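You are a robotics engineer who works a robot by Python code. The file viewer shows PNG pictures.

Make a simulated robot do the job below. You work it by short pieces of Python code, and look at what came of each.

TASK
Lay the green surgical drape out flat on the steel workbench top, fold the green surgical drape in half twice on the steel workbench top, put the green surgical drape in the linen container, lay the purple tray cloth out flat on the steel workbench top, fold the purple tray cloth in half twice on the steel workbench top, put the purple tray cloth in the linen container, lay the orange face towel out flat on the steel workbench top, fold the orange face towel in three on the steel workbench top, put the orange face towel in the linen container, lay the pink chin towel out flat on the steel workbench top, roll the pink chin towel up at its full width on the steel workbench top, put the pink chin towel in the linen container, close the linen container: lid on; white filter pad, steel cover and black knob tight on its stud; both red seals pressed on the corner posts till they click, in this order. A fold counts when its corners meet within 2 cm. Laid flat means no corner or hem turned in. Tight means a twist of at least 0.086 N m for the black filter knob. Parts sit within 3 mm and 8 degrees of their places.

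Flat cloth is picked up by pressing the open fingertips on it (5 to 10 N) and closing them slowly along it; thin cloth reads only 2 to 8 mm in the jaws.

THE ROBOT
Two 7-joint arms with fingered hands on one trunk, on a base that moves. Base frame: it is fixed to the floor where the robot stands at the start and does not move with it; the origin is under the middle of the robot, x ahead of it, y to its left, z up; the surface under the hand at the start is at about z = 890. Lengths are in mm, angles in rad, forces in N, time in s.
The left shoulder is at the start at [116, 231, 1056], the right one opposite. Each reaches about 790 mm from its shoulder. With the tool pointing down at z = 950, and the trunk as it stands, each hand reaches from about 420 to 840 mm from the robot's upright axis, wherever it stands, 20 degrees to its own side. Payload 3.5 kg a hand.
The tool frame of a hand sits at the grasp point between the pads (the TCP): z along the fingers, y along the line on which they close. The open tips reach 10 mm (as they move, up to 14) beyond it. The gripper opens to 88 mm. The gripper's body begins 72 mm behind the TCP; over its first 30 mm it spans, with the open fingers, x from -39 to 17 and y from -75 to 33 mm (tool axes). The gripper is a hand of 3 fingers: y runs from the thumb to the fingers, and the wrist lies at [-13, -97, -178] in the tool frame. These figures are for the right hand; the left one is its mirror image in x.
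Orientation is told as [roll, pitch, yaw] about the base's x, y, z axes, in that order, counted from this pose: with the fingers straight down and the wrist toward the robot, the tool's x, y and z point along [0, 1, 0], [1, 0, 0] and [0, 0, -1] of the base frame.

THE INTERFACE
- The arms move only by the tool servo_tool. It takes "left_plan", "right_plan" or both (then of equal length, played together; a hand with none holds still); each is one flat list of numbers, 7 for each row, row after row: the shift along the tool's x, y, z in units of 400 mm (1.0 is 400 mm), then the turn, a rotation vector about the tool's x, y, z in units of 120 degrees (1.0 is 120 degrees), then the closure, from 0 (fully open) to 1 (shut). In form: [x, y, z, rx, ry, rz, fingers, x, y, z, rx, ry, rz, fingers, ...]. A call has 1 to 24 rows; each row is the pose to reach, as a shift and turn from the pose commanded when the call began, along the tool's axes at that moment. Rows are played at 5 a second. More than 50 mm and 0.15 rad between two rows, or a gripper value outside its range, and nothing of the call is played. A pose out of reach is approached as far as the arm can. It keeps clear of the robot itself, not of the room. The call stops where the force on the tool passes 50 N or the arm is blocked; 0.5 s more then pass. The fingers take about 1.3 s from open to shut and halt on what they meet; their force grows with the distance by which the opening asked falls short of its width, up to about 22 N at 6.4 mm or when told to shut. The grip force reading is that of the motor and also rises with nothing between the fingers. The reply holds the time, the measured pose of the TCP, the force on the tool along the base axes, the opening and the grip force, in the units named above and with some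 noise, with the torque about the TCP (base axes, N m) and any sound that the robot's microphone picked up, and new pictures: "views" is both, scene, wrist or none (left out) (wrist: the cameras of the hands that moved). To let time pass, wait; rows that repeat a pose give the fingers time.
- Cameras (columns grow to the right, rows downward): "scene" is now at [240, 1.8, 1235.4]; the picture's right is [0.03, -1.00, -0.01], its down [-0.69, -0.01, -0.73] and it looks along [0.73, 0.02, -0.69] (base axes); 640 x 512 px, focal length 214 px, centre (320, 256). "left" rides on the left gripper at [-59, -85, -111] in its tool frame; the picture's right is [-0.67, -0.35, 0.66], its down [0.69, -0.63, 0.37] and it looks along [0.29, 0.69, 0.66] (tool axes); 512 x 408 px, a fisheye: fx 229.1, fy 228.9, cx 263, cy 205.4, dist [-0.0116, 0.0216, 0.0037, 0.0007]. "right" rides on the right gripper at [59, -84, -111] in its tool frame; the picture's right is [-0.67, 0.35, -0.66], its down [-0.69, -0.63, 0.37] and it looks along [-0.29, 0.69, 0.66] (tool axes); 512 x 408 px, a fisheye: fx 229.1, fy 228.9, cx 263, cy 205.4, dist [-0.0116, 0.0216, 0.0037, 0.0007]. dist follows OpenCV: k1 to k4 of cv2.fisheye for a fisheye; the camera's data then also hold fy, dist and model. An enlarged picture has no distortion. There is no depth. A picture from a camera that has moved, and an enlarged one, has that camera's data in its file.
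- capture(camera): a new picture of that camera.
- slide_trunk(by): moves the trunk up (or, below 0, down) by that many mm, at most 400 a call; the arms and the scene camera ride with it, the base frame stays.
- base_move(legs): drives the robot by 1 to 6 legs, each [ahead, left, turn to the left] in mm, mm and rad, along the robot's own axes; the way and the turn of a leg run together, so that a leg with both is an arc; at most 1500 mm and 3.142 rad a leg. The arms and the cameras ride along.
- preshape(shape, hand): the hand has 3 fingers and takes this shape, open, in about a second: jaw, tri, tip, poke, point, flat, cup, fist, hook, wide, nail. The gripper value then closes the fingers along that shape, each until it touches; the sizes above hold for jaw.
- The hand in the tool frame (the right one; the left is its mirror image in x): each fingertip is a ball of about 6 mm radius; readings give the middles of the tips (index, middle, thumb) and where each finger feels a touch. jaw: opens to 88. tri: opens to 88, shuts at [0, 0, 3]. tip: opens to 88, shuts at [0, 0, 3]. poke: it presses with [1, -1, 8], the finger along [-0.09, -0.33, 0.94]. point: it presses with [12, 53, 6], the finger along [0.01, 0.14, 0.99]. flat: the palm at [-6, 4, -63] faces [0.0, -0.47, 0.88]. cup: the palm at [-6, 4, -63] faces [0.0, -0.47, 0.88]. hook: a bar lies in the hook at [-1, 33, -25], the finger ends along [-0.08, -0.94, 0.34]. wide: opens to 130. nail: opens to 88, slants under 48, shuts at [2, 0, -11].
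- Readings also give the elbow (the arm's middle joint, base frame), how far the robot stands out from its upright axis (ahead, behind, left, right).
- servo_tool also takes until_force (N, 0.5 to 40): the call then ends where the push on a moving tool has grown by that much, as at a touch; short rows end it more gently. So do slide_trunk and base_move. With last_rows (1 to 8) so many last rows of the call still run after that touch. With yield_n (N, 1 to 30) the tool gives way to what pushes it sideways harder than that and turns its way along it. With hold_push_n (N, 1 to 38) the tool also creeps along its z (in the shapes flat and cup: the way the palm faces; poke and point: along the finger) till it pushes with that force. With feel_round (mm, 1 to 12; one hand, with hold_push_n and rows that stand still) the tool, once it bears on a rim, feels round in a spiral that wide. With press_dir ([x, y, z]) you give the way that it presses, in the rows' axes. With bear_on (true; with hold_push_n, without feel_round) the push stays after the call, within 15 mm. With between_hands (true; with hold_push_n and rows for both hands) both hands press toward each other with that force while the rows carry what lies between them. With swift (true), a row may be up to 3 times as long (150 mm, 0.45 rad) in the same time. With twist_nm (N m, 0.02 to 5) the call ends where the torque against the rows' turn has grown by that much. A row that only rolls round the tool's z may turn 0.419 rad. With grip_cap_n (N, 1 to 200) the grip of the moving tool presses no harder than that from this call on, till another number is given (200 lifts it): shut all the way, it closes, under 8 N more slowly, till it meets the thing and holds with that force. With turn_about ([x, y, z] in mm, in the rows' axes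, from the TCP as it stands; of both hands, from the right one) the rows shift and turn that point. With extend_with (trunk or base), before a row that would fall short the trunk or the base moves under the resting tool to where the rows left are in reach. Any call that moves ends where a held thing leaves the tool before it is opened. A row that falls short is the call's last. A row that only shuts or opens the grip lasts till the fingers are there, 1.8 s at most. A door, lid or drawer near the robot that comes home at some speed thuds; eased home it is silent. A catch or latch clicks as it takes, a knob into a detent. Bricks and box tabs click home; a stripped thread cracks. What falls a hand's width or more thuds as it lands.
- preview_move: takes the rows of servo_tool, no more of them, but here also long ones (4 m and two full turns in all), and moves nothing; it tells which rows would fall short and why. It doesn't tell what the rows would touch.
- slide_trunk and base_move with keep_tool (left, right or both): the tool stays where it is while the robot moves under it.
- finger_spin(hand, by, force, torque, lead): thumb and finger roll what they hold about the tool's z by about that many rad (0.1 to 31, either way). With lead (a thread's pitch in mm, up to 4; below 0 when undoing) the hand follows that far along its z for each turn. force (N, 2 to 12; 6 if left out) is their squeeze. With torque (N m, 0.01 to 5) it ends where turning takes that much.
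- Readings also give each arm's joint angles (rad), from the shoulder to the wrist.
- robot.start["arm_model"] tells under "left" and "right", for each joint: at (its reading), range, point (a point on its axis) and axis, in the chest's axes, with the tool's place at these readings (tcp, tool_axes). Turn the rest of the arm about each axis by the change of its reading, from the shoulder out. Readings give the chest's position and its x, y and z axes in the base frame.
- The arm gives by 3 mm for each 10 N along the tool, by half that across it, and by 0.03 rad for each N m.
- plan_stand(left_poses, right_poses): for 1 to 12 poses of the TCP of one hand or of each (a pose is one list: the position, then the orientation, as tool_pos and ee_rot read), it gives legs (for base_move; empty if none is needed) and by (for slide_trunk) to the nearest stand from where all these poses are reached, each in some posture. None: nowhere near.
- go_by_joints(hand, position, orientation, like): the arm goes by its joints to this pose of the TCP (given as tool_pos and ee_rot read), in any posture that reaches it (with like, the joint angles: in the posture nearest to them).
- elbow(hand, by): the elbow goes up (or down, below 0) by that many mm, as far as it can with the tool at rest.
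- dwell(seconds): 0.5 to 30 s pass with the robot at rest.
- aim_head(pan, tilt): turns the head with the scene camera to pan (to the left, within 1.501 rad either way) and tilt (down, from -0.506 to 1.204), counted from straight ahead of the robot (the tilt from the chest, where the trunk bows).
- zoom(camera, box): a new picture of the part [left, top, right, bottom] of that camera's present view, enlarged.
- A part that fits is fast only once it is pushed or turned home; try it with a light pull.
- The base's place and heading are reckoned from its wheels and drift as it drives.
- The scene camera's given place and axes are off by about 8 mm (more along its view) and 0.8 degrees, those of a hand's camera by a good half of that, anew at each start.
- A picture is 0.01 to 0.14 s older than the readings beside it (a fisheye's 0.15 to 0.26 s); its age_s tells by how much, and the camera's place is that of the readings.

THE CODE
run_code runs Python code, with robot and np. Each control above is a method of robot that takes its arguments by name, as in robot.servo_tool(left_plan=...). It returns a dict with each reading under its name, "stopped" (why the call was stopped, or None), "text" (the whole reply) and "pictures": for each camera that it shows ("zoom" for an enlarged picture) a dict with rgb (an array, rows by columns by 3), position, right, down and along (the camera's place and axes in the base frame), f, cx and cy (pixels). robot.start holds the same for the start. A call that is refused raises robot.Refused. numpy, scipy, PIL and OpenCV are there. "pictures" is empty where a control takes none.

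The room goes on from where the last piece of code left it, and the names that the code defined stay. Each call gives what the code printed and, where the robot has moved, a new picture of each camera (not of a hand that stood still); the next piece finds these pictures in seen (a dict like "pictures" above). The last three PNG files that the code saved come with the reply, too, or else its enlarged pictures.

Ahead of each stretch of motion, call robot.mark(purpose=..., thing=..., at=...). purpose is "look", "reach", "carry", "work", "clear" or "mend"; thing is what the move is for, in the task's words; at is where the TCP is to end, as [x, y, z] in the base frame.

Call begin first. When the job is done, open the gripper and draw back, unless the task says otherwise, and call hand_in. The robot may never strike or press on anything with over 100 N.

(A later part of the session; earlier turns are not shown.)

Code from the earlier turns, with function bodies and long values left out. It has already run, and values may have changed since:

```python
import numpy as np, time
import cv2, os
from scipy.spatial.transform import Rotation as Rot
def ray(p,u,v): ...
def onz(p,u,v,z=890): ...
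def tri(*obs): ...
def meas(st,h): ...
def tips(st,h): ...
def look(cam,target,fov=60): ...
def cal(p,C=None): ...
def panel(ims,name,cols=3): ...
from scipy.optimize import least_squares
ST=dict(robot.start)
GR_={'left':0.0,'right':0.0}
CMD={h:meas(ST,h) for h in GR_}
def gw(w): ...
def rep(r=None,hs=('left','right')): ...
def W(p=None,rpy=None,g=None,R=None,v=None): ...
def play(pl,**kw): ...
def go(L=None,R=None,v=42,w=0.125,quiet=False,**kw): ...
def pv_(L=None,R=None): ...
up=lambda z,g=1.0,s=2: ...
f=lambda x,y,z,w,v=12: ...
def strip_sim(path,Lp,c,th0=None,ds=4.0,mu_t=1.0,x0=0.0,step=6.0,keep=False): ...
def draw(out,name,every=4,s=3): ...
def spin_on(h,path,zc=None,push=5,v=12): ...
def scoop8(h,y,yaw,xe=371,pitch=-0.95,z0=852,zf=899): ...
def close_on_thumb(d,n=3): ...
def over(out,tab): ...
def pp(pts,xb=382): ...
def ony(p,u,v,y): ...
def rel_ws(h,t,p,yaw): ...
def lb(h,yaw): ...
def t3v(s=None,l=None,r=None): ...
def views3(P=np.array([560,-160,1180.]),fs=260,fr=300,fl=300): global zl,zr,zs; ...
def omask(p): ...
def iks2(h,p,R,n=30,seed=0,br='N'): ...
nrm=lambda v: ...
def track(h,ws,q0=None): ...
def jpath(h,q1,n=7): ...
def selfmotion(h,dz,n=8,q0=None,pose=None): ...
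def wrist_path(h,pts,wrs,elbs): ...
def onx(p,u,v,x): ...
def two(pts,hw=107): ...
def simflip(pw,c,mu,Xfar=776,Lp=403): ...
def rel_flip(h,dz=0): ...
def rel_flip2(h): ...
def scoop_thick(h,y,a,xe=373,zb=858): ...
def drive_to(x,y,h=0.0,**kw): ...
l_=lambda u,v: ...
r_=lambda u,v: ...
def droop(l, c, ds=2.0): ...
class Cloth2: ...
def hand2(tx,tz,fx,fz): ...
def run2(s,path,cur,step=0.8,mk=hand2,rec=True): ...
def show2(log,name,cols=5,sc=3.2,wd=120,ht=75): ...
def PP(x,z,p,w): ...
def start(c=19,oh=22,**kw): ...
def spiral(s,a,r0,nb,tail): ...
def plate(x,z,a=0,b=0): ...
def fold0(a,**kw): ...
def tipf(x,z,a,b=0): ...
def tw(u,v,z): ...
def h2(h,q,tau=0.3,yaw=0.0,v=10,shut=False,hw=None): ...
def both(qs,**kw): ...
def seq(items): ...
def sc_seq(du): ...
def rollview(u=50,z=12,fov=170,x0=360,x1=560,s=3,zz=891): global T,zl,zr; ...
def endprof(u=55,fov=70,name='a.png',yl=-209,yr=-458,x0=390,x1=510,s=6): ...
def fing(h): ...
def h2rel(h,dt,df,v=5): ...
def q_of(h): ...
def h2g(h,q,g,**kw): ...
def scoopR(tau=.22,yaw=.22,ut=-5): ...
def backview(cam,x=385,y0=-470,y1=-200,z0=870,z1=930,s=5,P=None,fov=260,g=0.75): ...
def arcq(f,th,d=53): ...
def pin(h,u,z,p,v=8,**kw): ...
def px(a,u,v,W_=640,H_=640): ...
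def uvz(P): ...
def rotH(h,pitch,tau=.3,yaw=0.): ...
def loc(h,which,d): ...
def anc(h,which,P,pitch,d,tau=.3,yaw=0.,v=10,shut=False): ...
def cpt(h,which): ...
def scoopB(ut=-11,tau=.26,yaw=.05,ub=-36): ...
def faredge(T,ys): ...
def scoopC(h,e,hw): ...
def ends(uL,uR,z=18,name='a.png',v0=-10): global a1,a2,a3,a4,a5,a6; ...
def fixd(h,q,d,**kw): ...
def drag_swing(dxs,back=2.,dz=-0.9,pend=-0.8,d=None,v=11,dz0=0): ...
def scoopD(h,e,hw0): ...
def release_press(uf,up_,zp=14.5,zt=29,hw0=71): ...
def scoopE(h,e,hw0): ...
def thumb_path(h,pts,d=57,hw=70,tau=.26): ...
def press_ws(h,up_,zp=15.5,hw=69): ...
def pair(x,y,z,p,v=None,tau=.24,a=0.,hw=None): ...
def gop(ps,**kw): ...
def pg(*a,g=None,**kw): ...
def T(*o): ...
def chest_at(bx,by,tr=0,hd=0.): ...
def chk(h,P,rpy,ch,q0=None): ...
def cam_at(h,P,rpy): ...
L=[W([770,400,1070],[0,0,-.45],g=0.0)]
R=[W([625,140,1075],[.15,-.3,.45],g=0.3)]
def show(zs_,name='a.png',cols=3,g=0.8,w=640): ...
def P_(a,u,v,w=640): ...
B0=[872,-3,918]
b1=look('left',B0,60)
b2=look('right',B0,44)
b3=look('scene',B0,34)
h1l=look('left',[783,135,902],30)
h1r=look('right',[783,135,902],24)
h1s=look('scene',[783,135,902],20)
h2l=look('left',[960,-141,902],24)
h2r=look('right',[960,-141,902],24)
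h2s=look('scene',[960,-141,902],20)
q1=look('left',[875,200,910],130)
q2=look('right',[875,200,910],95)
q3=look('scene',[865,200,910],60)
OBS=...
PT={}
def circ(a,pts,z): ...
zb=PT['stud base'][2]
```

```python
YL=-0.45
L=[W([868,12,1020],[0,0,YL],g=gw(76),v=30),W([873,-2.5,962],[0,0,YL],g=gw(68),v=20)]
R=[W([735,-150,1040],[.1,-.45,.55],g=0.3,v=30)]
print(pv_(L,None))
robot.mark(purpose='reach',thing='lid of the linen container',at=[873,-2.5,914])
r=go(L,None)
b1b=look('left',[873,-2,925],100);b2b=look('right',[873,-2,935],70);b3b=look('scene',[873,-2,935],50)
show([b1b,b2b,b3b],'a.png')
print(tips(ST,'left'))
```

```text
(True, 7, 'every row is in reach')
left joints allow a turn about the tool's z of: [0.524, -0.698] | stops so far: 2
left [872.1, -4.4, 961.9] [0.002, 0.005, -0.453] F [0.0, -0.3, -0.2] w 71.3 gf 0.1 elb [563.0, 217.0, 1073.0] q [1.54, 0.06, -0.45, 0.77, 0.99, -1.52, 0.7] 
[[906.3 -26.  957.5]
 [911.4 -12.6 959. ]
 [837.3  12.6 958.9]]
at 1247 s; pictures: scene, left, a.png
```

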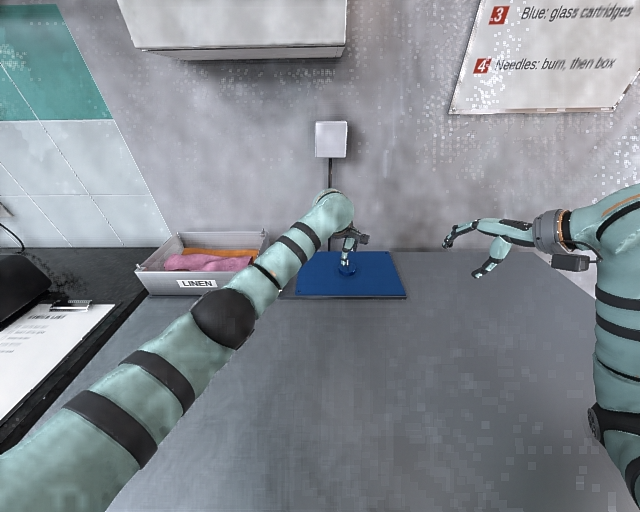

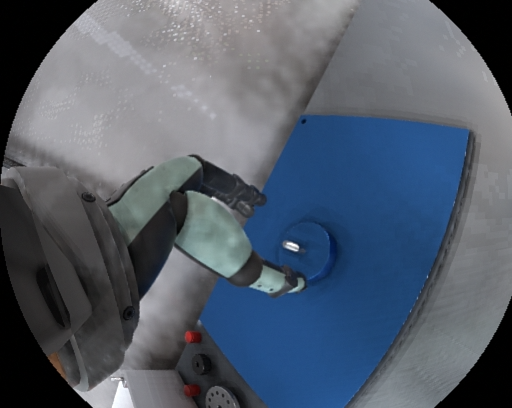

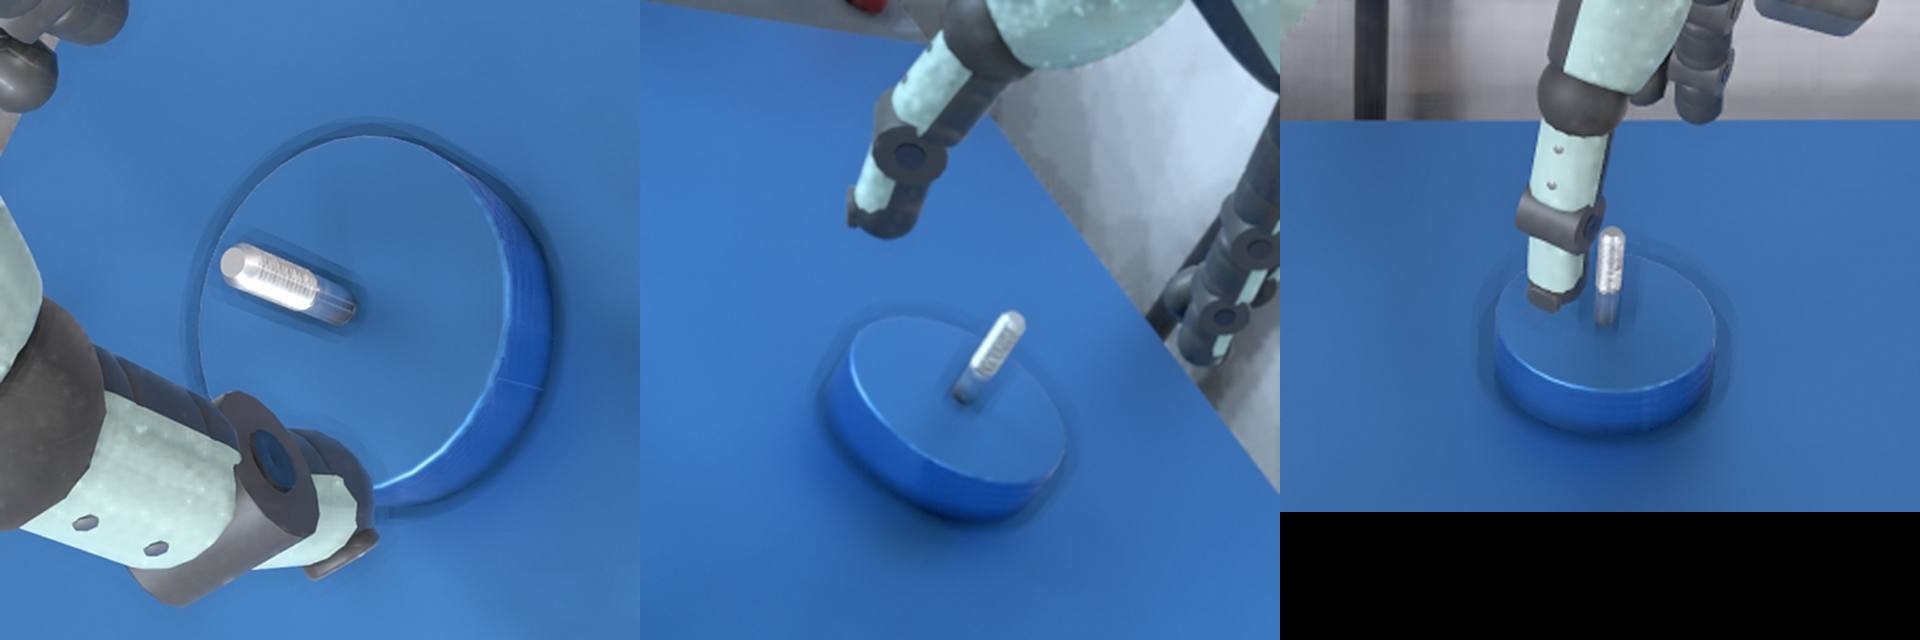

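```python
o_top=[P_(b1b,233,264),P_(b2b,374,318),P_(b3b,333,232)];o_base=[P_(b1b,342,308),P_(b2b,323,394),P_(b3b,326,318)]
print('top',T(*o_top),'LL',T(o_top[0],OBS['stud top'][0]),'RS',T(*o_top[1:]))
print('base',T(*o_base),'LL',T(o_base[0],OBS['stud base'][0]),'RS',T(*o_base[1:]))
print('thumb',T(P_(b2b,247,213),P_(b3b,277,281)),'index',T(P_(b2b,565,342),P_(b3b,418,101)));print(tips(ST,'left'))
for z in(914,916,918): print(z,onz(*o_base[0],z).round(1),onz(*OBS['stud base'][0],z).round(1))
```

```text
top (array([872.4,  -2.8, 943. ]), [0.4, 0.4, 0.2]) LL (array([875.5,  -3. , 940.4]), [1.3, 1.3]) RS (array([872.6,  -2.9, 943.1]), [0.3, 0.3])
base (array([871.7,  -2.9, 918.2]), [0.6, 1.1, 0.4]) LL (array([874.7,  -3. , 914.3]), [1.1, 1.1]) RS (array([872.4,  -2.9, 917.9]), [0.7, 0.7])
thumb (array([840.1,  13. , 956.6]), [1.5, 1.5]) index (array([905.5, -25.1, 957.3]), [0.8, 0.8])
[[906.3 -26.  957.5]
 [911.4 -12.6 959. ]
 [837.3  12.6 958.9]]
914 [873.8  -2.3 914. ] [875.8  -3.7 914. ]
916 [872.5  -2.5 916. ] [874.9  -3.4 916. ]
918 [871.1  -2.6 918. ] [873.9  -3.  918. ]
at 1247 s; pictures: none, as the robot has not moved
```

```python
P0=np.array([873.2,-2.3,0])
r=go([W(P0+[0,0,921],[0,0,YL],g=gw(64),v=16)],None,quiet=True)
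r=go([W(P0+[0,0,911],[0,0,YL],v=2)],None,until_force=2.5)
print(tips(ST,'left'))
b1c=look('left',[873,-2,915],120);b2c=look('right',[873,-2,920],60);b3c=look('scene',[873,-2,920],44)
show([b1c,b2c,b3c],'a.png')
```

```text
left joints allow a turn about the tool's z of: [0.524, -0.698] | stops so far: 2 | stopped in row 6 (left hand): the force on the tool changed by as much as was asked; the commanded pose now lies on the row's line, as far along as the tool got
left [871.7, -3.7, 912.0] [0.002, 0.003, -0.453] F [-0.6, 0.1, 0.9] w 61.7 gf 0.1 elb [557.0, 222.0, 1046.0] q [1.47, 0.04, -0.48, 0.74, 0.93, -1.4, 0.65] {'left_touch': [None, [6.5, 37.6, 9.8], None]}
[[903.9 -25.6 908.9]
 [909.8 -12.4 909. ]
 [836.2  13.2 910.1]]
at 1250 s; pictures: scene, left, a.png
```

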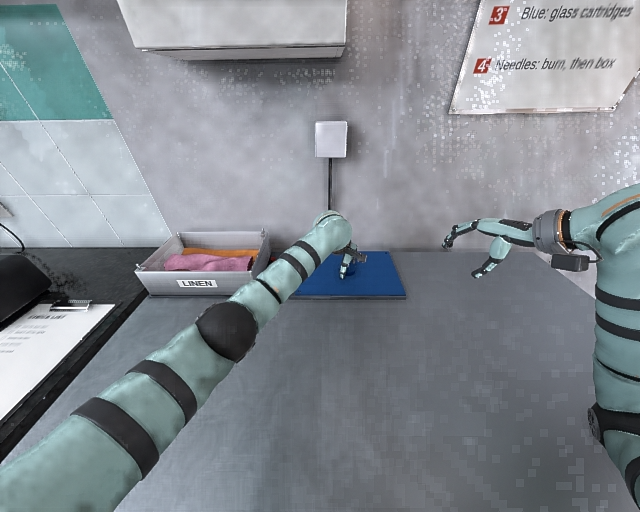

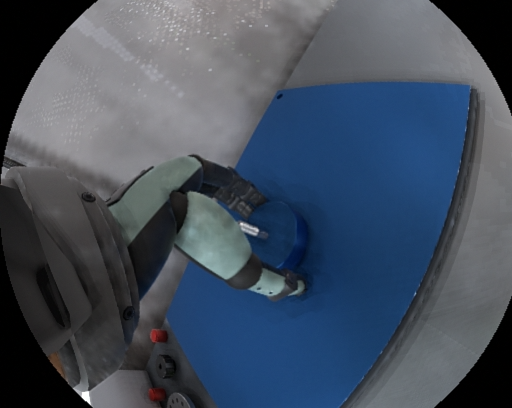

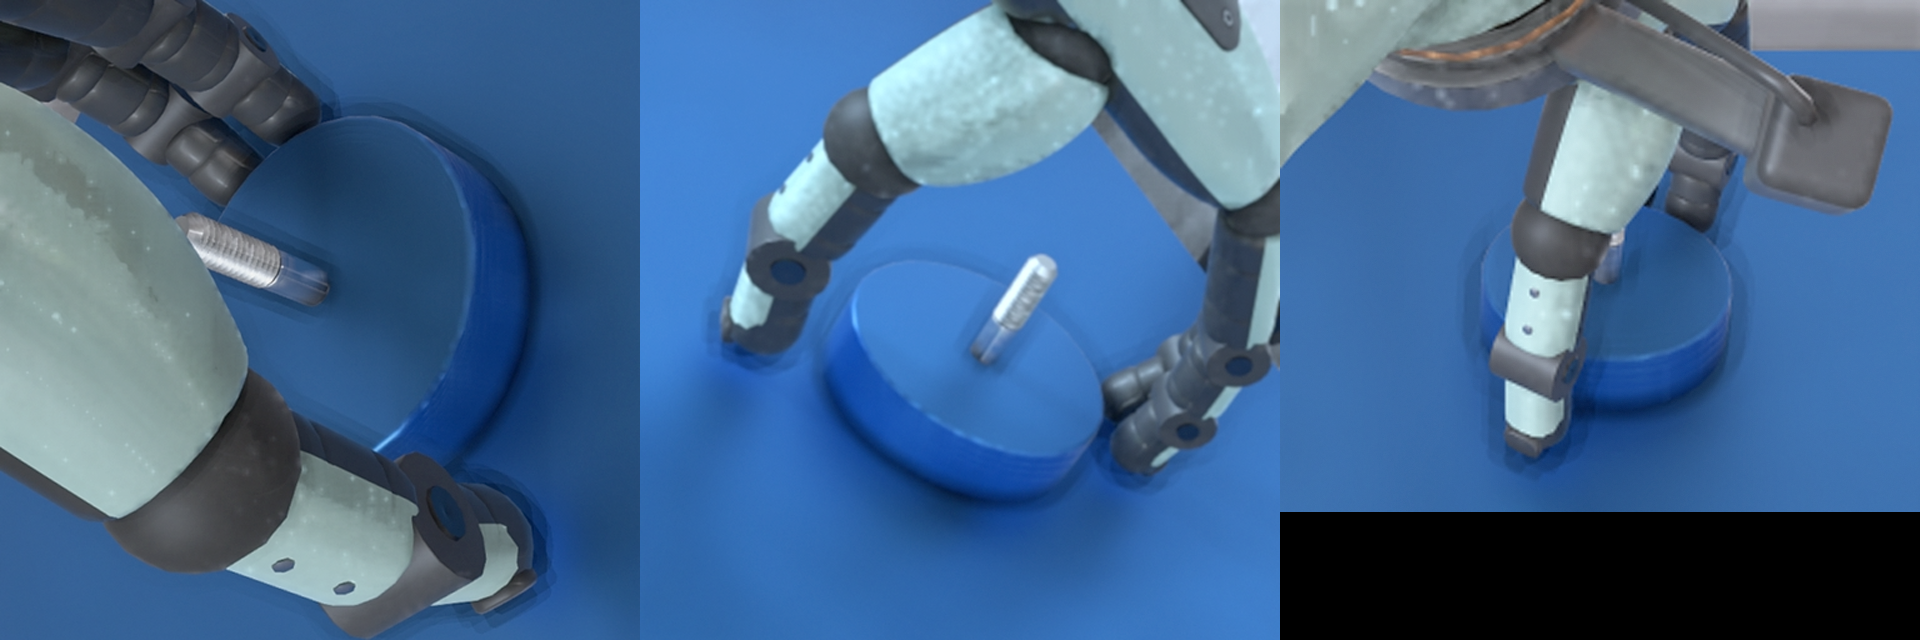

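```python
Sb=onz(*P_(b1c,314,289),916.5);pm,Rm_=meas(ST,'left');print(Sb.round(1),Rm_.T@(Sb-pm))
p1_=CMD['left'][0]+CMD['left'][1]@[0,1.8,-1.2]
r=play({'left':[(p1_,CMD['left'][1],GR_['left'])]+[(p1_,CMD['left'][1],g_) for g_ in(.4,.55,.8,1.,1.,1.)]});rep(r,['left'])
print(ST['left_fingertips'],ST['left_torque'])
b1d=look('left',[873,-2,915],120);b2d=look('right',[873,-2,920],60);b3d=look('scene',[873,-2,920],44)
show([b1d,b2d,b3d],'a.png')
```

```text
[873.8  -3.6 916.5] [ 1.   1.9 -4.5]
left joints allow a turn about the tool's z of: [0.349, -0.698] | stops so far: 2
left [873.9, -3.2, 913.9] [0.001, 0.007, -0.455] F [-2.0, -0.3, -0.1] w 40.4 gf 21.8 elb [558.0, 223.0, 1050.0] q [1.48, 0.04, -0.48, 0.72, 0.93, -1.39, 0.64] {'left_touch': [[-4.3, 24.8, 3.1], [8.5, 23.8, 2.5], [-0.3, -25.5, 3.4]]}
[[-5.6, 28.1, 2.9], [9.6, 28.6, 2.1], [-0.1, -27.9, 2.7]] [-0.01, 0.03, -0.05]
at 1252 s; pictures: scene, left, a.png
```

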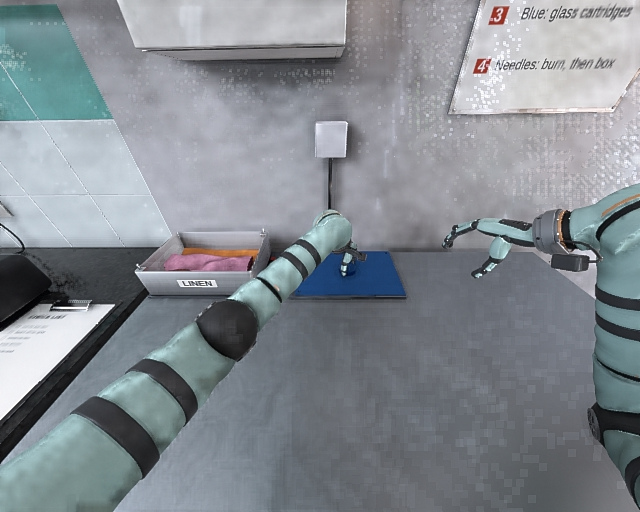

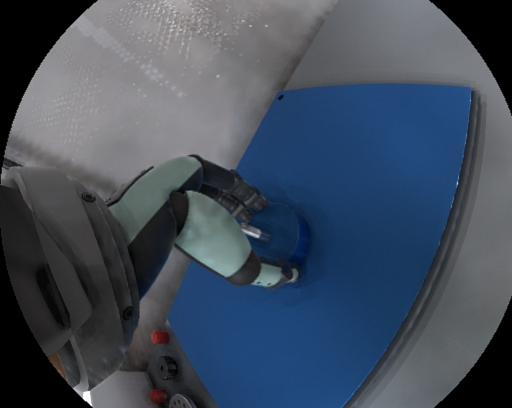

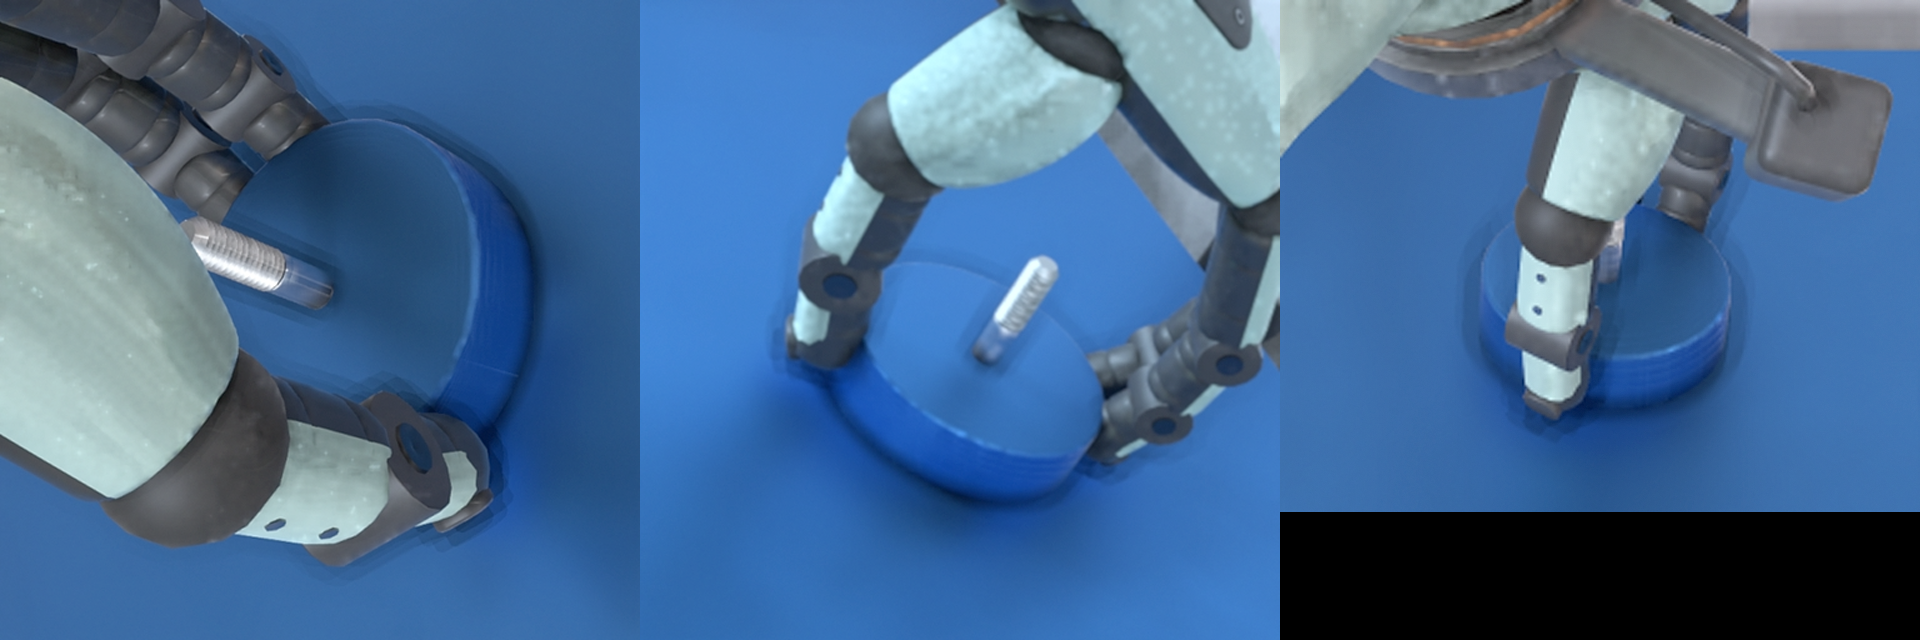

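```python
n_s=look('scene',[786,538,993],20);n_r=look('right',[786,538,993],22)
f_s=look('scene',[962,259,993],20);f_r=look('right',[962,259,993],22)
c_s=look('scene',[775,250,985],20);c_r=look('right',[775,250,985],22)
show([n_s,f_s,c_s,n_r,f_r,c_r],'a.png',g=1.1)
```

```text
at 1252 s; pictures: a.png
```

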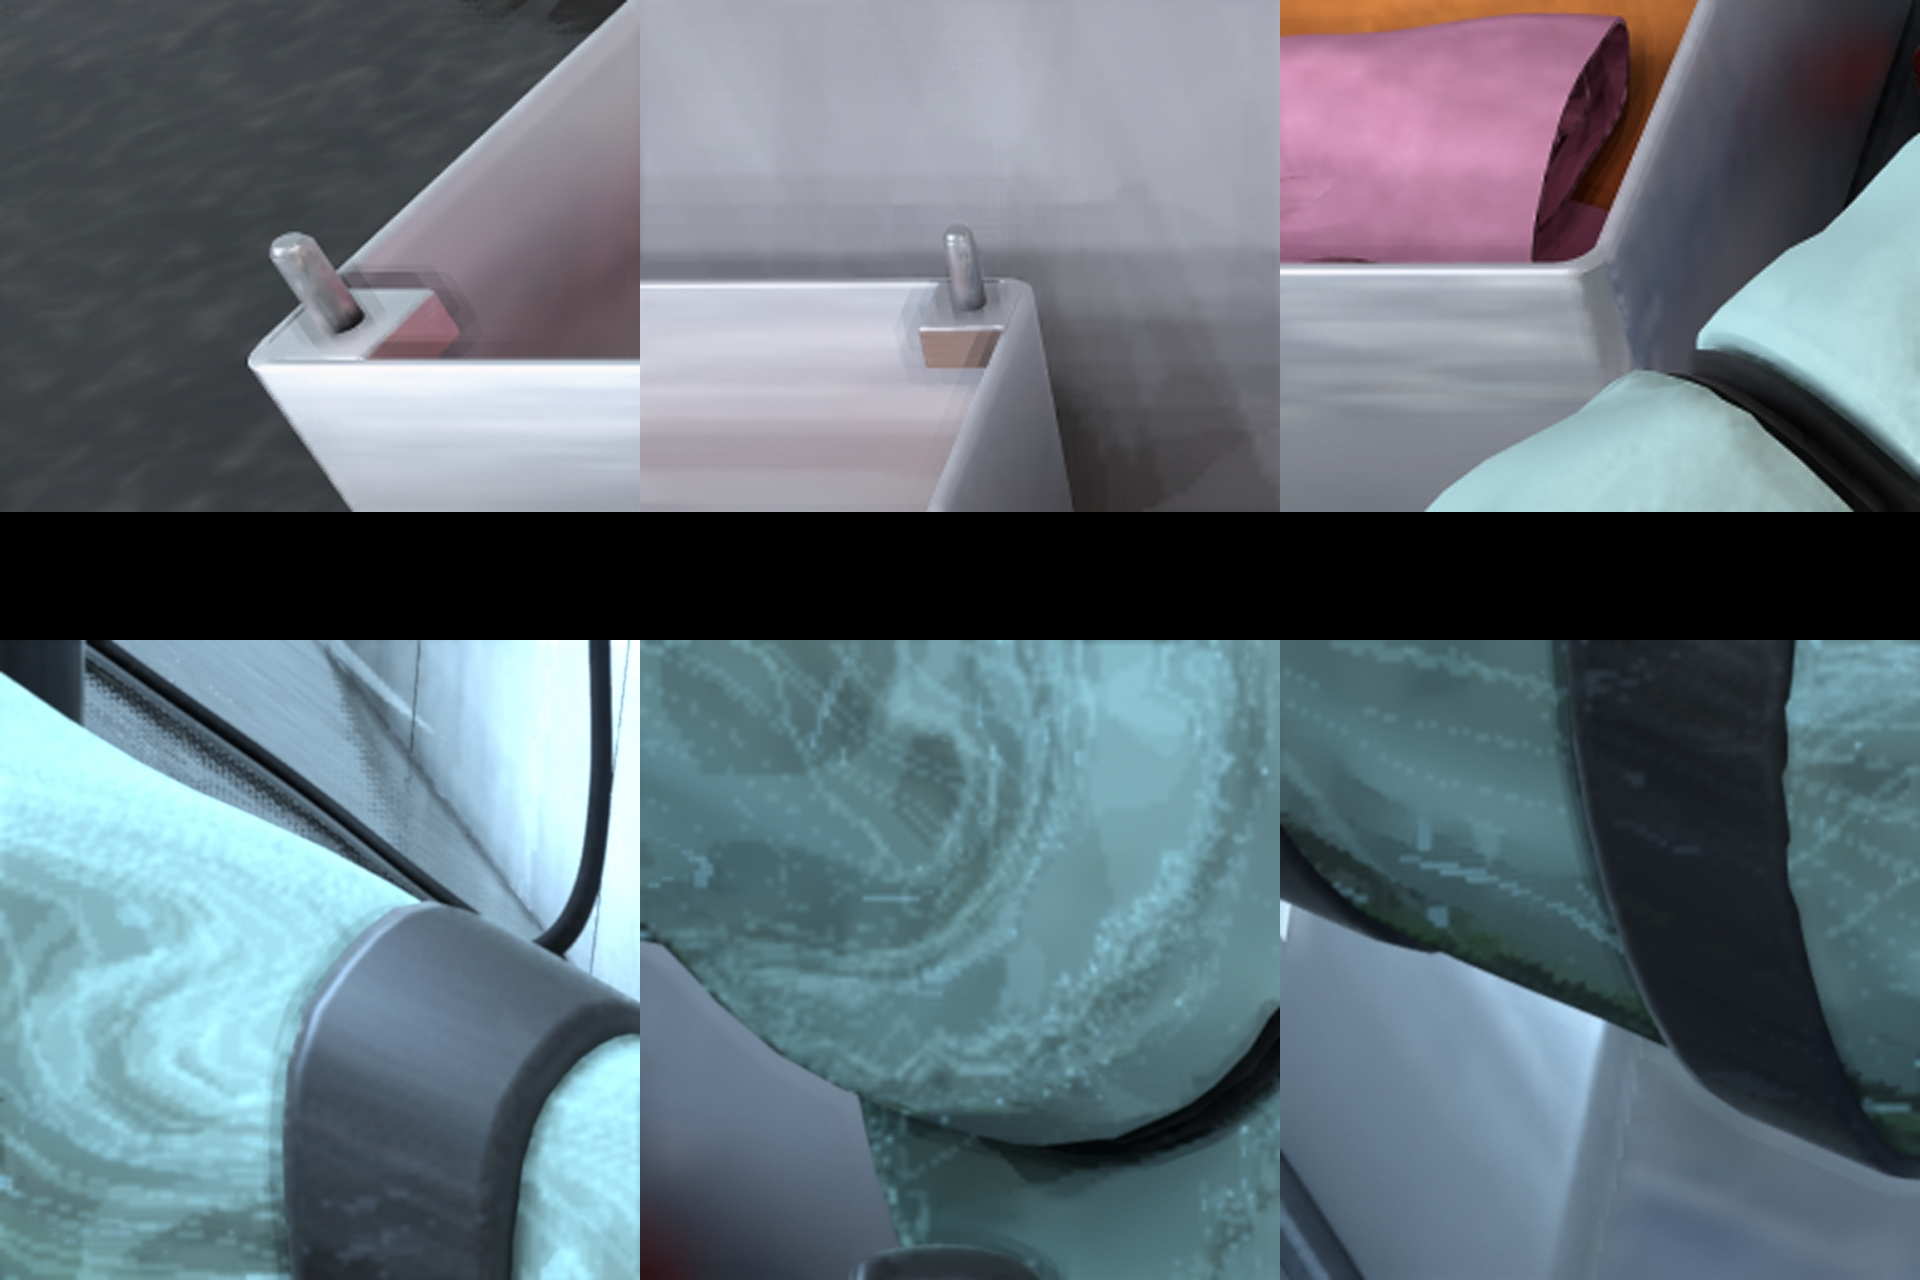

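```python
H1=onz(*OBS['h1'][2],902.2);H2=onz(*OBS['h2'][2],902.2);print(H1.round(1),H2.round(1),(H2-H1).round(1),np.linalg.norm(H2-H1))
for z in(983,984,985,986):
    a=onz(*P_(n_s,344,320),z);b=onz(*P_(f_s,327,303),z);print(z,a.round(1),b.round(1),(b-a).round(1),np.linalg.norm(b-a).round(1),'shift',((a+b-H1-H2)/2).round(1),'rot',round(np.arctan2(*(b-a)[1::-1])-np.arctan2(*(H2-H1)[1::-1]),4))
for z in(1000,1001,1002): print(z,onz(*P_(n_s,288,241),z).round(1),onz(*P_(f_s,318,231),z).round(1))
print('front rim',[onz(*P_(a,u,v),985).round(1) for a,u,v in((n_s,300,364),(n_s,620,364),(c_s,20,268),(c_s,280,268))])
print('lid front',[onz(*P_(h1s,u,v),902.2).round(1) for u,v in((260,297),(630,298))])
```

```text
[784.5 136.5 902.2] [ 962.2 -141.3  902.2] [ 177.6 -277.8    0. ] 329.7649871111896
983 [785.8 539.8 983. ] [963.  261.9 983. ] [ 177.2 -277.8    0. ] 329.5 shift [  1.1 403.2  80.8] rot -0.0012
984 [784.7 538.4 984. ] [961.3 261.4 984. ] [ 176.7 -277.1    0. ] 328.6 shift [ -0.3 402.3  81.8] rot -0.0012
985 [783.5 537.1 985. ] [959.7 260.8 985. ] [ 176.2 -276.3    0. ] 327.7 shift [ -1.8 401.3  82.8] rot -0.0012
986 [782.3 535.7 986. ] [958.  260.3 986. ] [ 175.7 -275.5    0. ] 326.7 shift [ -3.2 400.4  83.8] rot -0.0012
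1000 [ 785.1  539.3 1000. ] [ 962.1  260.5 1000. ]
1001 [ 783.8  537.8 1001. ] [ 960.3  260.  1001. ]
1002 [ 782.6  536.4 1002. ] [ 958.6  259.4 1002. ]
front rim [array([772.8, 536.7, 985. ]), array([772.8, 485.5, 985. ]), array([772.6, 296.5, 985. ]), array([772.6, 255.7, 985. ])]
lid front [array([773.4, 146. , 902.2]), array([773.4,  83.3, 902.2])]
at 1252 s; pictures: none, as the robot has not moved
```

```python
PG=CMD['left'][0].copy();RG=CMD['left'][1].copy();MG=meas(ST,'left');print(PG)
robot.mark(purpose='carry',thing='lid of the linen container',at=(PG+[0.8,403,84.5]).tolist())
r=go([W(PG+[-1,0,8],R=RG,v=5),W(PG+[-5,0,35],R=RG,v=12)],None)
print(ST['left_fingertips'],ST['left_torque'])
dz=[-5,0,35]
e1=look('scene',H1+dz,20);e2=look('scene',H2+dz,20);e3=look('scene',np.array([773.4,-152,902])+dz,20)
e4=look('right',H1+dz,24);e5=look('right',H2+dz,24);e6=look('right',np.array([773.4,-152,902])+dz,30)
show([e1,e2,e3,e4,e5,e6],'a.png')
```

```text
[873.3  -4.5 913.2]
left joints allow a turn about the tool's z of: [0.524, -0.698] | stops so far: 2
left [869.2, -2.8, 948.3] [0.002, 0.005, -0.451] F [0.1, -0.6, -2.4] w 40.3 gf 22.1 elb [565.0, 221.0, 1059.0] q [1.51, 0.06, -0.45, 0.79, 0.97, -1.51, 0.7] {'left_touch': [[-3.5, 24.6, 2.7], [9.7, 23.9, 3.6], [-0.4, -25.2, 2.7]]}
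[[-5.6, 28.1, 2.9], [9.6, 28.6, 2.1], [-0.1, -27.9, 2.7]] [0.03, 0.01, 0.0]
at 1253 s; pictures: scene, left, a.png
```

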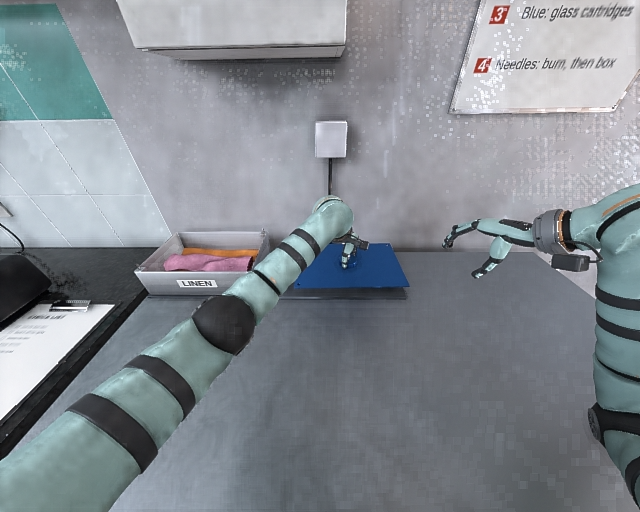

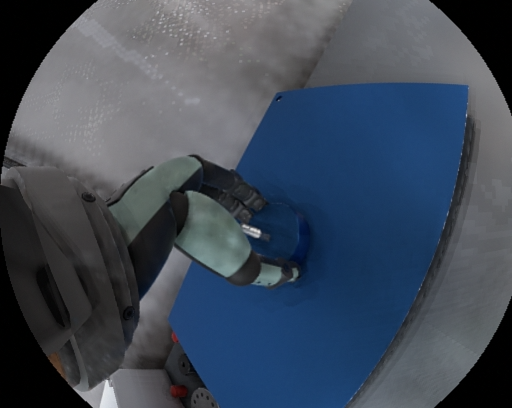

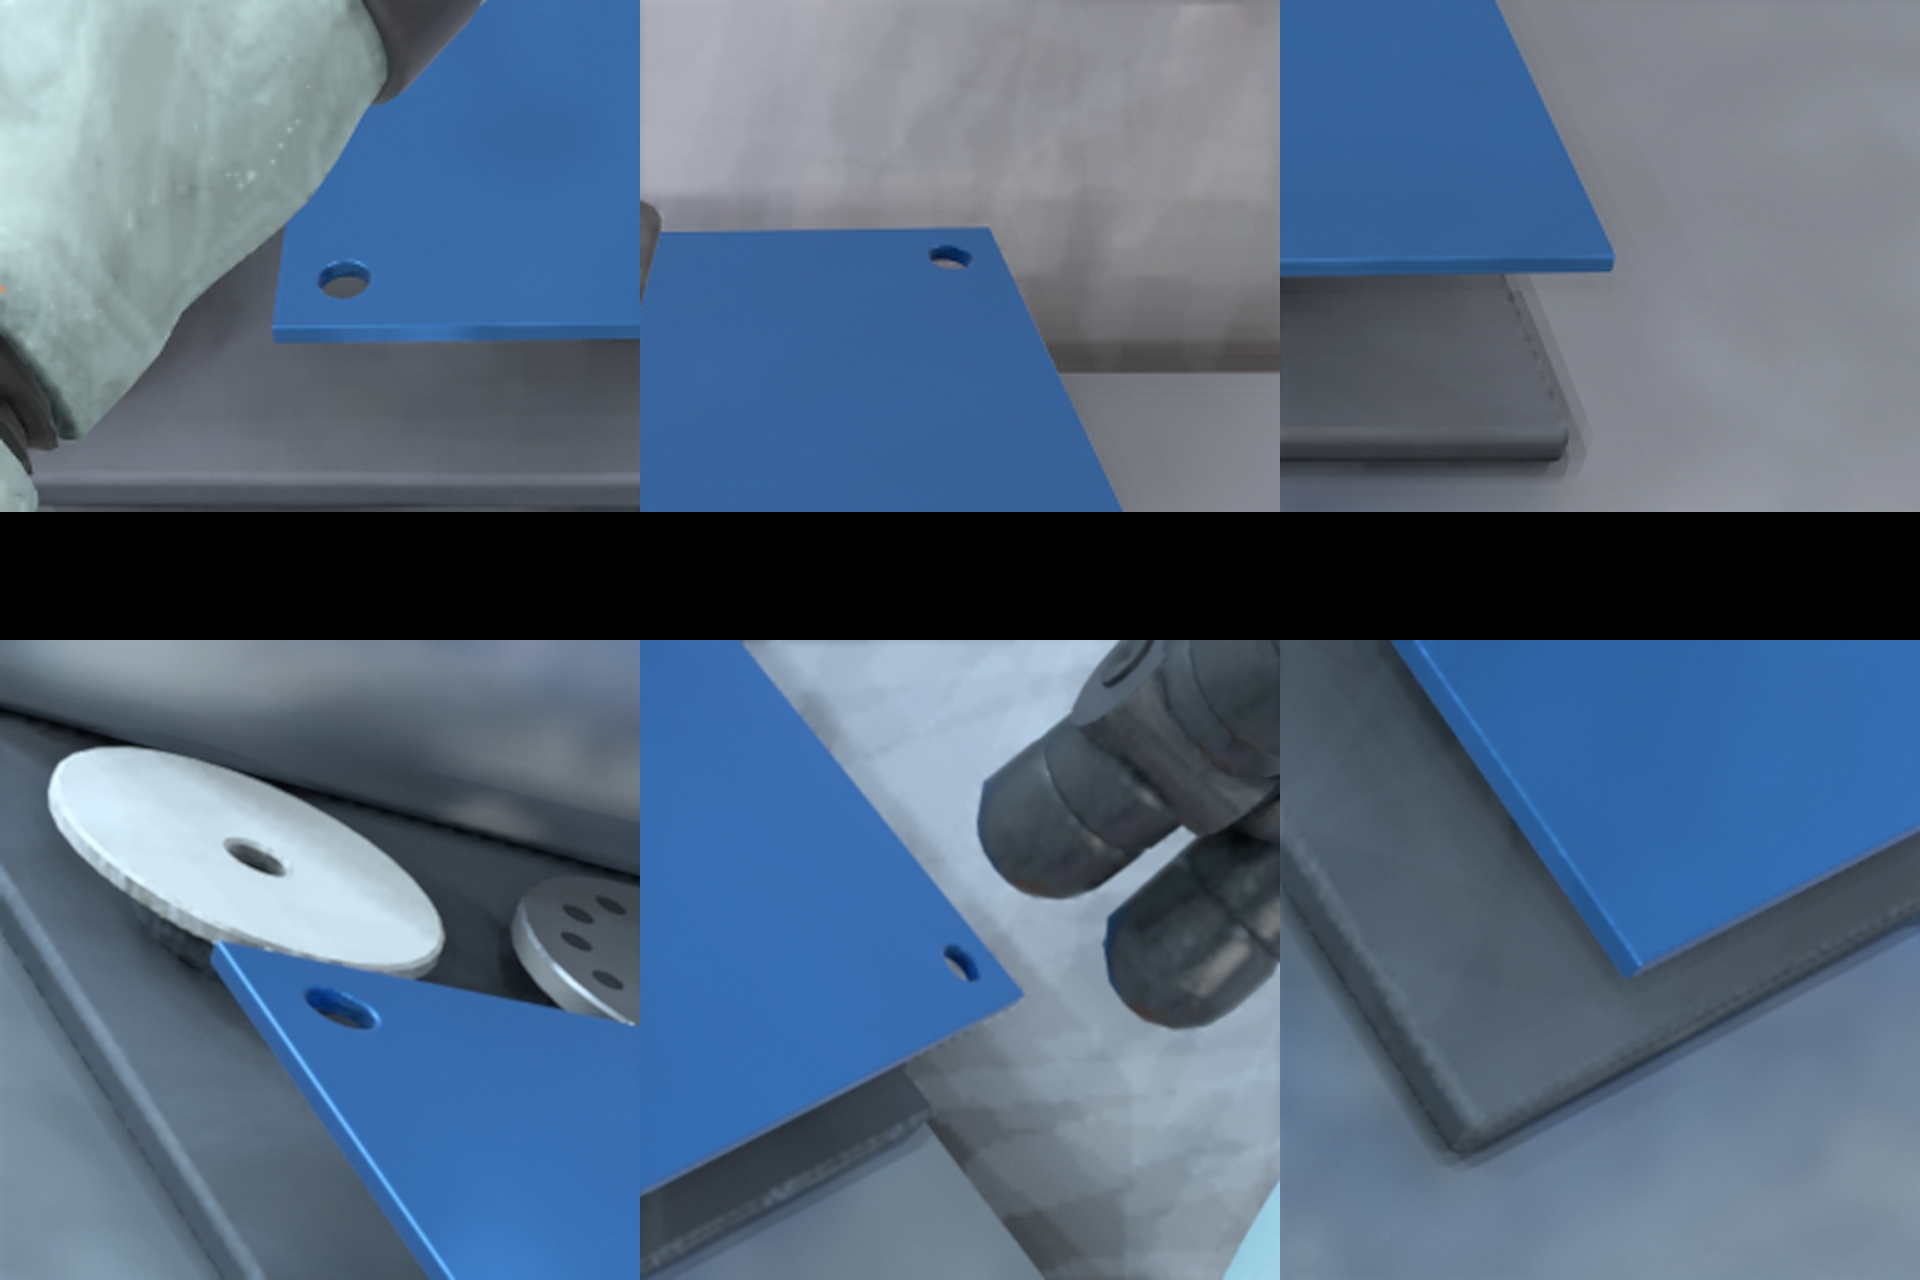

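```python
A1=tri(P_(e1,344,279),P_(e4,344,368));A2=tri(P_(e2,310,257),P_(e5,322,323));A3=tri(P_(e3,333,256),P_(e6,356,330));A4=tri(P_(e1,273,327),P_(e4,218,302));A5=tri(P_(e2,350,228),P_(e5,383,355))
for n,A in zip(('h1','h2','NR','NL','FR'),(A1,A2,A3,A4,A5)): print(n,A[0].round(1),A[1])
for n in('h1','h2','lidNL','lidFR'): print(n,tri(*OBS[n][1:])[0].round(1))
print('dh1',(A1[0]-tri(*OBS['h1'][1:])[0]).round(1),'dh2',(A2[0]-tri(*OBS['h2'][1:])[0]).round(1))
# lid pose in the left camera: corners FR, NR, FL and hole h2
lc=[look('left',np.array(p)+dz,26) for p in([973,-152,902],[773.4,-152,902],[973,147,902])]
show(lc,'a.png')
```

```text
h1 [780.4 135.5 933.5] [0.1, 0.1]
h2 [ 959.9 -139.7  935.9] [0.5, 0.5]
NR [ 771.4 -153.3  936.2] [0.7, 0.7]
NL [769.4 146.1 933.2] [0.2, 0.2]
FR [ 970.  -150.2  936. ] [0.6, 0.6]
h1 [784.4 136.5 903.3]
h2 [ 959.1 -140.2  905.1]
lidNL [773.7 147.3 903. ]
lidFR [ 969.4 -150.8  904.8]
dh1 [-4.  -1.  30.2] dh2 [ 0.8  0.5 30.8]
at 1253 s; pictures: a.png
```

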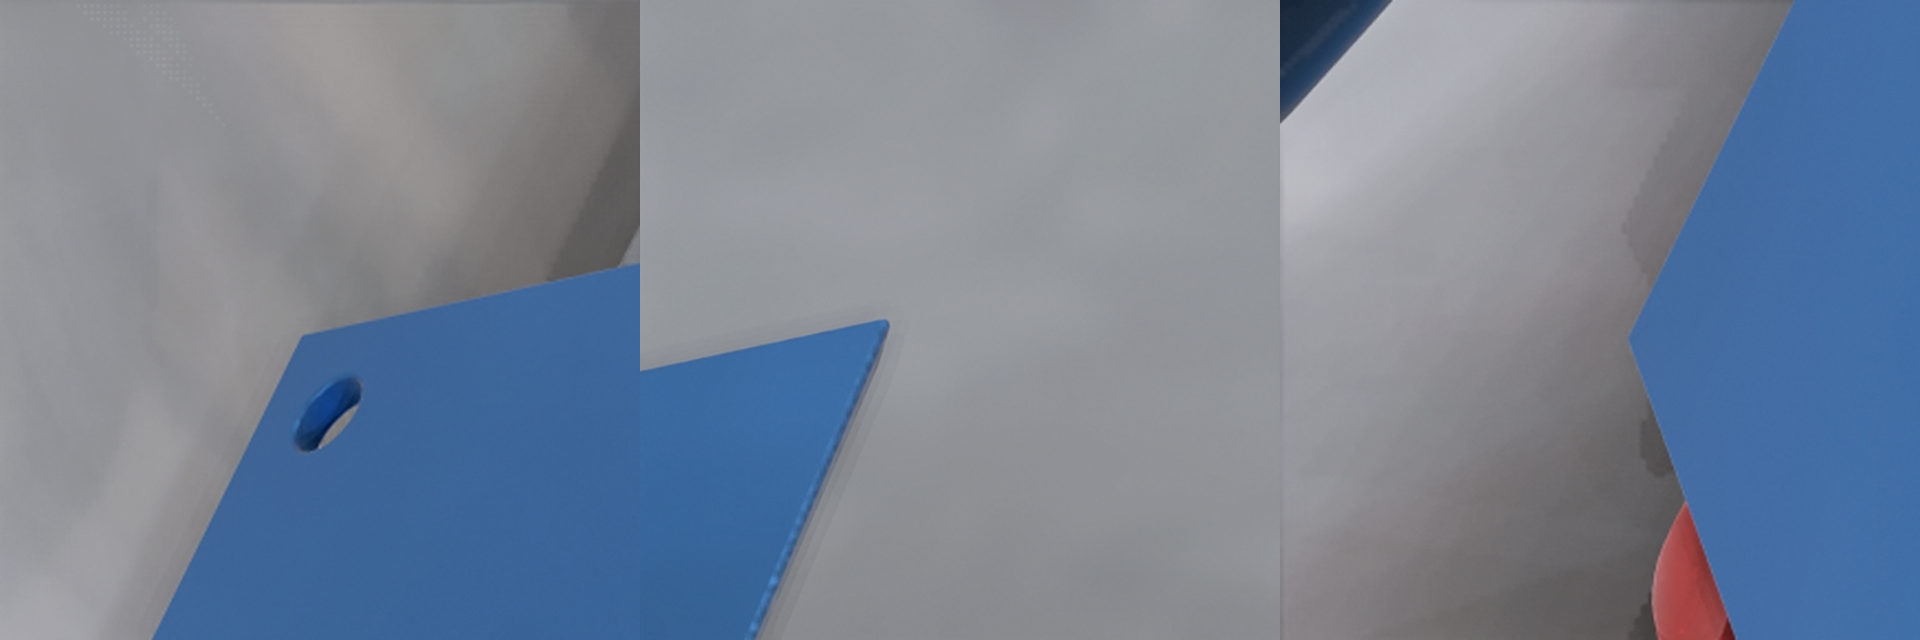

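```python
LM=dict(h1=[-89,139,0],h2=[89,-139,0],NL=[-100,150,0],NR=[-100,-150,0],FR=[100,-150,0],FL=[100,150,0],sb=[0,0,14.5],st=[0,0,40.5])
def fitlid(obs,c0,zfix=None,tiltw=0.):
    def res(x):
        Rm=Rot.from_rotvec(x[3:]).as_matrix();o=[]
        for n,(p,u,v) in obs:
            O,d=ray(p,u,v);X=x[:3]+Rm@np.array(LM[n],float)-O;o+=list(X-d*(X@d))
        if zfix is not None: o.append((x[2]-zfix)*1.0)
        o+=list(x[3:5]*tiltw)
        return o
    s=least_squares(res,np.r_[c0,0,0,0]);return s.x[:3].round(1),s.x[3:].round(4),round(float(np.sqrt(np.mean(s.fun**2))),2)
os0=[('h1',OBS['h1'][2]),('h2',OBS['h2'][2]),('NL',OBS['lidNL'][2]),('FR',OBS['lidFR'][2]),('sb',OBS['stud base'][2]),('st',OBS['stud top'][2])]
ol0=[('h1',OBS['h1'][0]),('h2',OBS['h2'][0]),('NL',OBS['lidNL'][0]),('FR',OBS['lidFR'][0]),('sb',OBS['stud base'][0]),('st',OBS['stud top'][0])]
or0=[('h1',OBS['h1'][1]),('h2',OBS['h2'][1]),('NL',OBS['lidNL'][1]),('FR',OBS['lidFR'][1]),('sb',OBS['stud base'][1]),('st',OBS['stud top'][1])]
for n,o in(('scene',os0),('left',ol0),('right',or0)): print('rest',n,fitlid(o,[873,-3,902]))
os1=[('h1',P_(e1,344,279)),('h2',P_(e2,310,257)),('NR',P_(e3,333,256)),('NL',P_(e1,273,327)),('FR',P_(e2,350,228))]
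or1=[('h1',P_(e4,344,368)),('h2',P_(e5,322,323)),('NR',P_(e6,356,330)),('NL',P_(e4,218,302)),('FR',P_(e5,383,355))]
ol1=[('FR',P_(lc[0],303,336)),('h2',P_(lc[0],328,413)),('NR',P_(lc[1],247,322)),('FL',P_(lc[2],349,339))]
for n,o in(('scene',os1),('left',ol1),('right',or1)): print('held',n,fitlid(o,[869,-3,937]))
print('all',fitlid(os1+or1+ol1,[869,-3,937]))
```

```text
rest scene (array([874.3,  -2.6, 901.1]), array([ 0., -0., -0.]), 0.15)
rest left (array([874.4,  -3.1, 903.8]), array([-0., -0., -0.]), 0.15)
rest right (array([875.1,   0.2, 901.8]), array([ 0., -0., -0.]), 0.14)
held scene (array([871. ,  -2.5, 934.4]), array([-0.,  0.,  0.]), 0.08)
held left (array([868.7,  -3.3, 936.4]), array([-0., -0.,  0.]), 0.06)
held right (array([872. ,  -1. , 932.8]), array([ 0., -0.,  0.]), 0.13)
all (array([869.8,  -2.5, 935.2]), array([-0.,  0.,  0.]), 0.61)
at 1253 s; pictures: none, as the robot has not moved
```

```python
_f=fitlid
def fitlid2(*a,**kw):
    c,r_,e=_f(*a,**kw);return c,(r_*1000).round(1),e
for n,o in(('scene',os0),('left',ol0),('right',or0)): print('rest',n,fitlid2(o,[873,-3,902]))
for n,o in(('scene',os1),('left',ol1),('right',or1)): print('held',n,fitlid2(o,[869,-3,937]))
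print('all',fitlid2(os1+or1+ol1,[869,-3,937]));print(CMD['left'][0],ST['left_tool_pos'],ST['left_ee_rot'])
```

```text
rest scene (array([874.3,  -2.6, 901.1]), array([ 0.9, -1. , -0.9]), 0.15)
rest left (array([874.4,  -3.1, 903.8]), array([-3.1, -2.2, -1. ]), 0.15)
rest right (array([875.1,   0.2, 901.8]), array([  6.5, -14.7,  -4.3]), 0.14)
held scene (array([871. ,  -2.5, 934.4]), array([-6. ,  2.9, 12.9]), 0.08)
held left (array([868.7,  -3.3, 936.4]), array([-3.4, -0.5, 16.9]), 0.06)
held right (array([872. ,  -1. , 932.8]), array([ 2.4, -7.6, 14. ]), 0.13)
all (array([869.8,  -2.5, 935.2]), array([-6.4,  0.6, 11.7]), 0.61)
[868.3  -4.5 948.2] [869.2, -2.8, 948.3] [0.002, 0.005, -0.451]
at 1253 s; pictures: none, as the robot has not moved
```

```python
RL=Rot.from_rotvec([0.003,-0.001,-0.0165]).as_matrix()@RG
PS=PG+[0.3,403,86.5]
L=[W(PG+[-10,25,95],R=RG,v=22),W(PG+[-12,110,130],R=RG,v=26),W(PS+[-6,-60,42],R=RL,v=30),W(PS+[0,0,24],R=RL,v=16)]
print(pv_(L,None))
r=go(L,None)
NLp=np.array([785.8,539.8,1003]);FRp=np.array([963,261.9,1003])
g1=look('scene',NLp,20);g2=look('scene',FRp,20);g3=look('scene',[775,251,1000],20)
g4=look('left',FRp,26);g5=look('left',[775,251,1000],34);g6=look('right',FRp,24)
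show([g1,g2,g3,g4,g5,g6],'a.png')
```

```text
(True, 20, 'every row is in reach')
left joints allow a turn about the tool's z of: [0.524, -2.094] | stops so far: 2
left [873.5, 400.4, 1022.7] [0.006, 0.007, -0.465] F [-0.5, -0.2, -4.0] w 38.9 gf 22.0 elb [542.0, 435.0, 1056.0] q [1.26, 0.7, 0.03, 1.04, 1.46, -1.96, 0.25] {'left_touch': [[-4.7, 24.7, 4.3], [7.9, 24.9, 4.0], [0.4, -25.1, 3.1]]}
at 1258 s; pictures: scene, left, a.png
```

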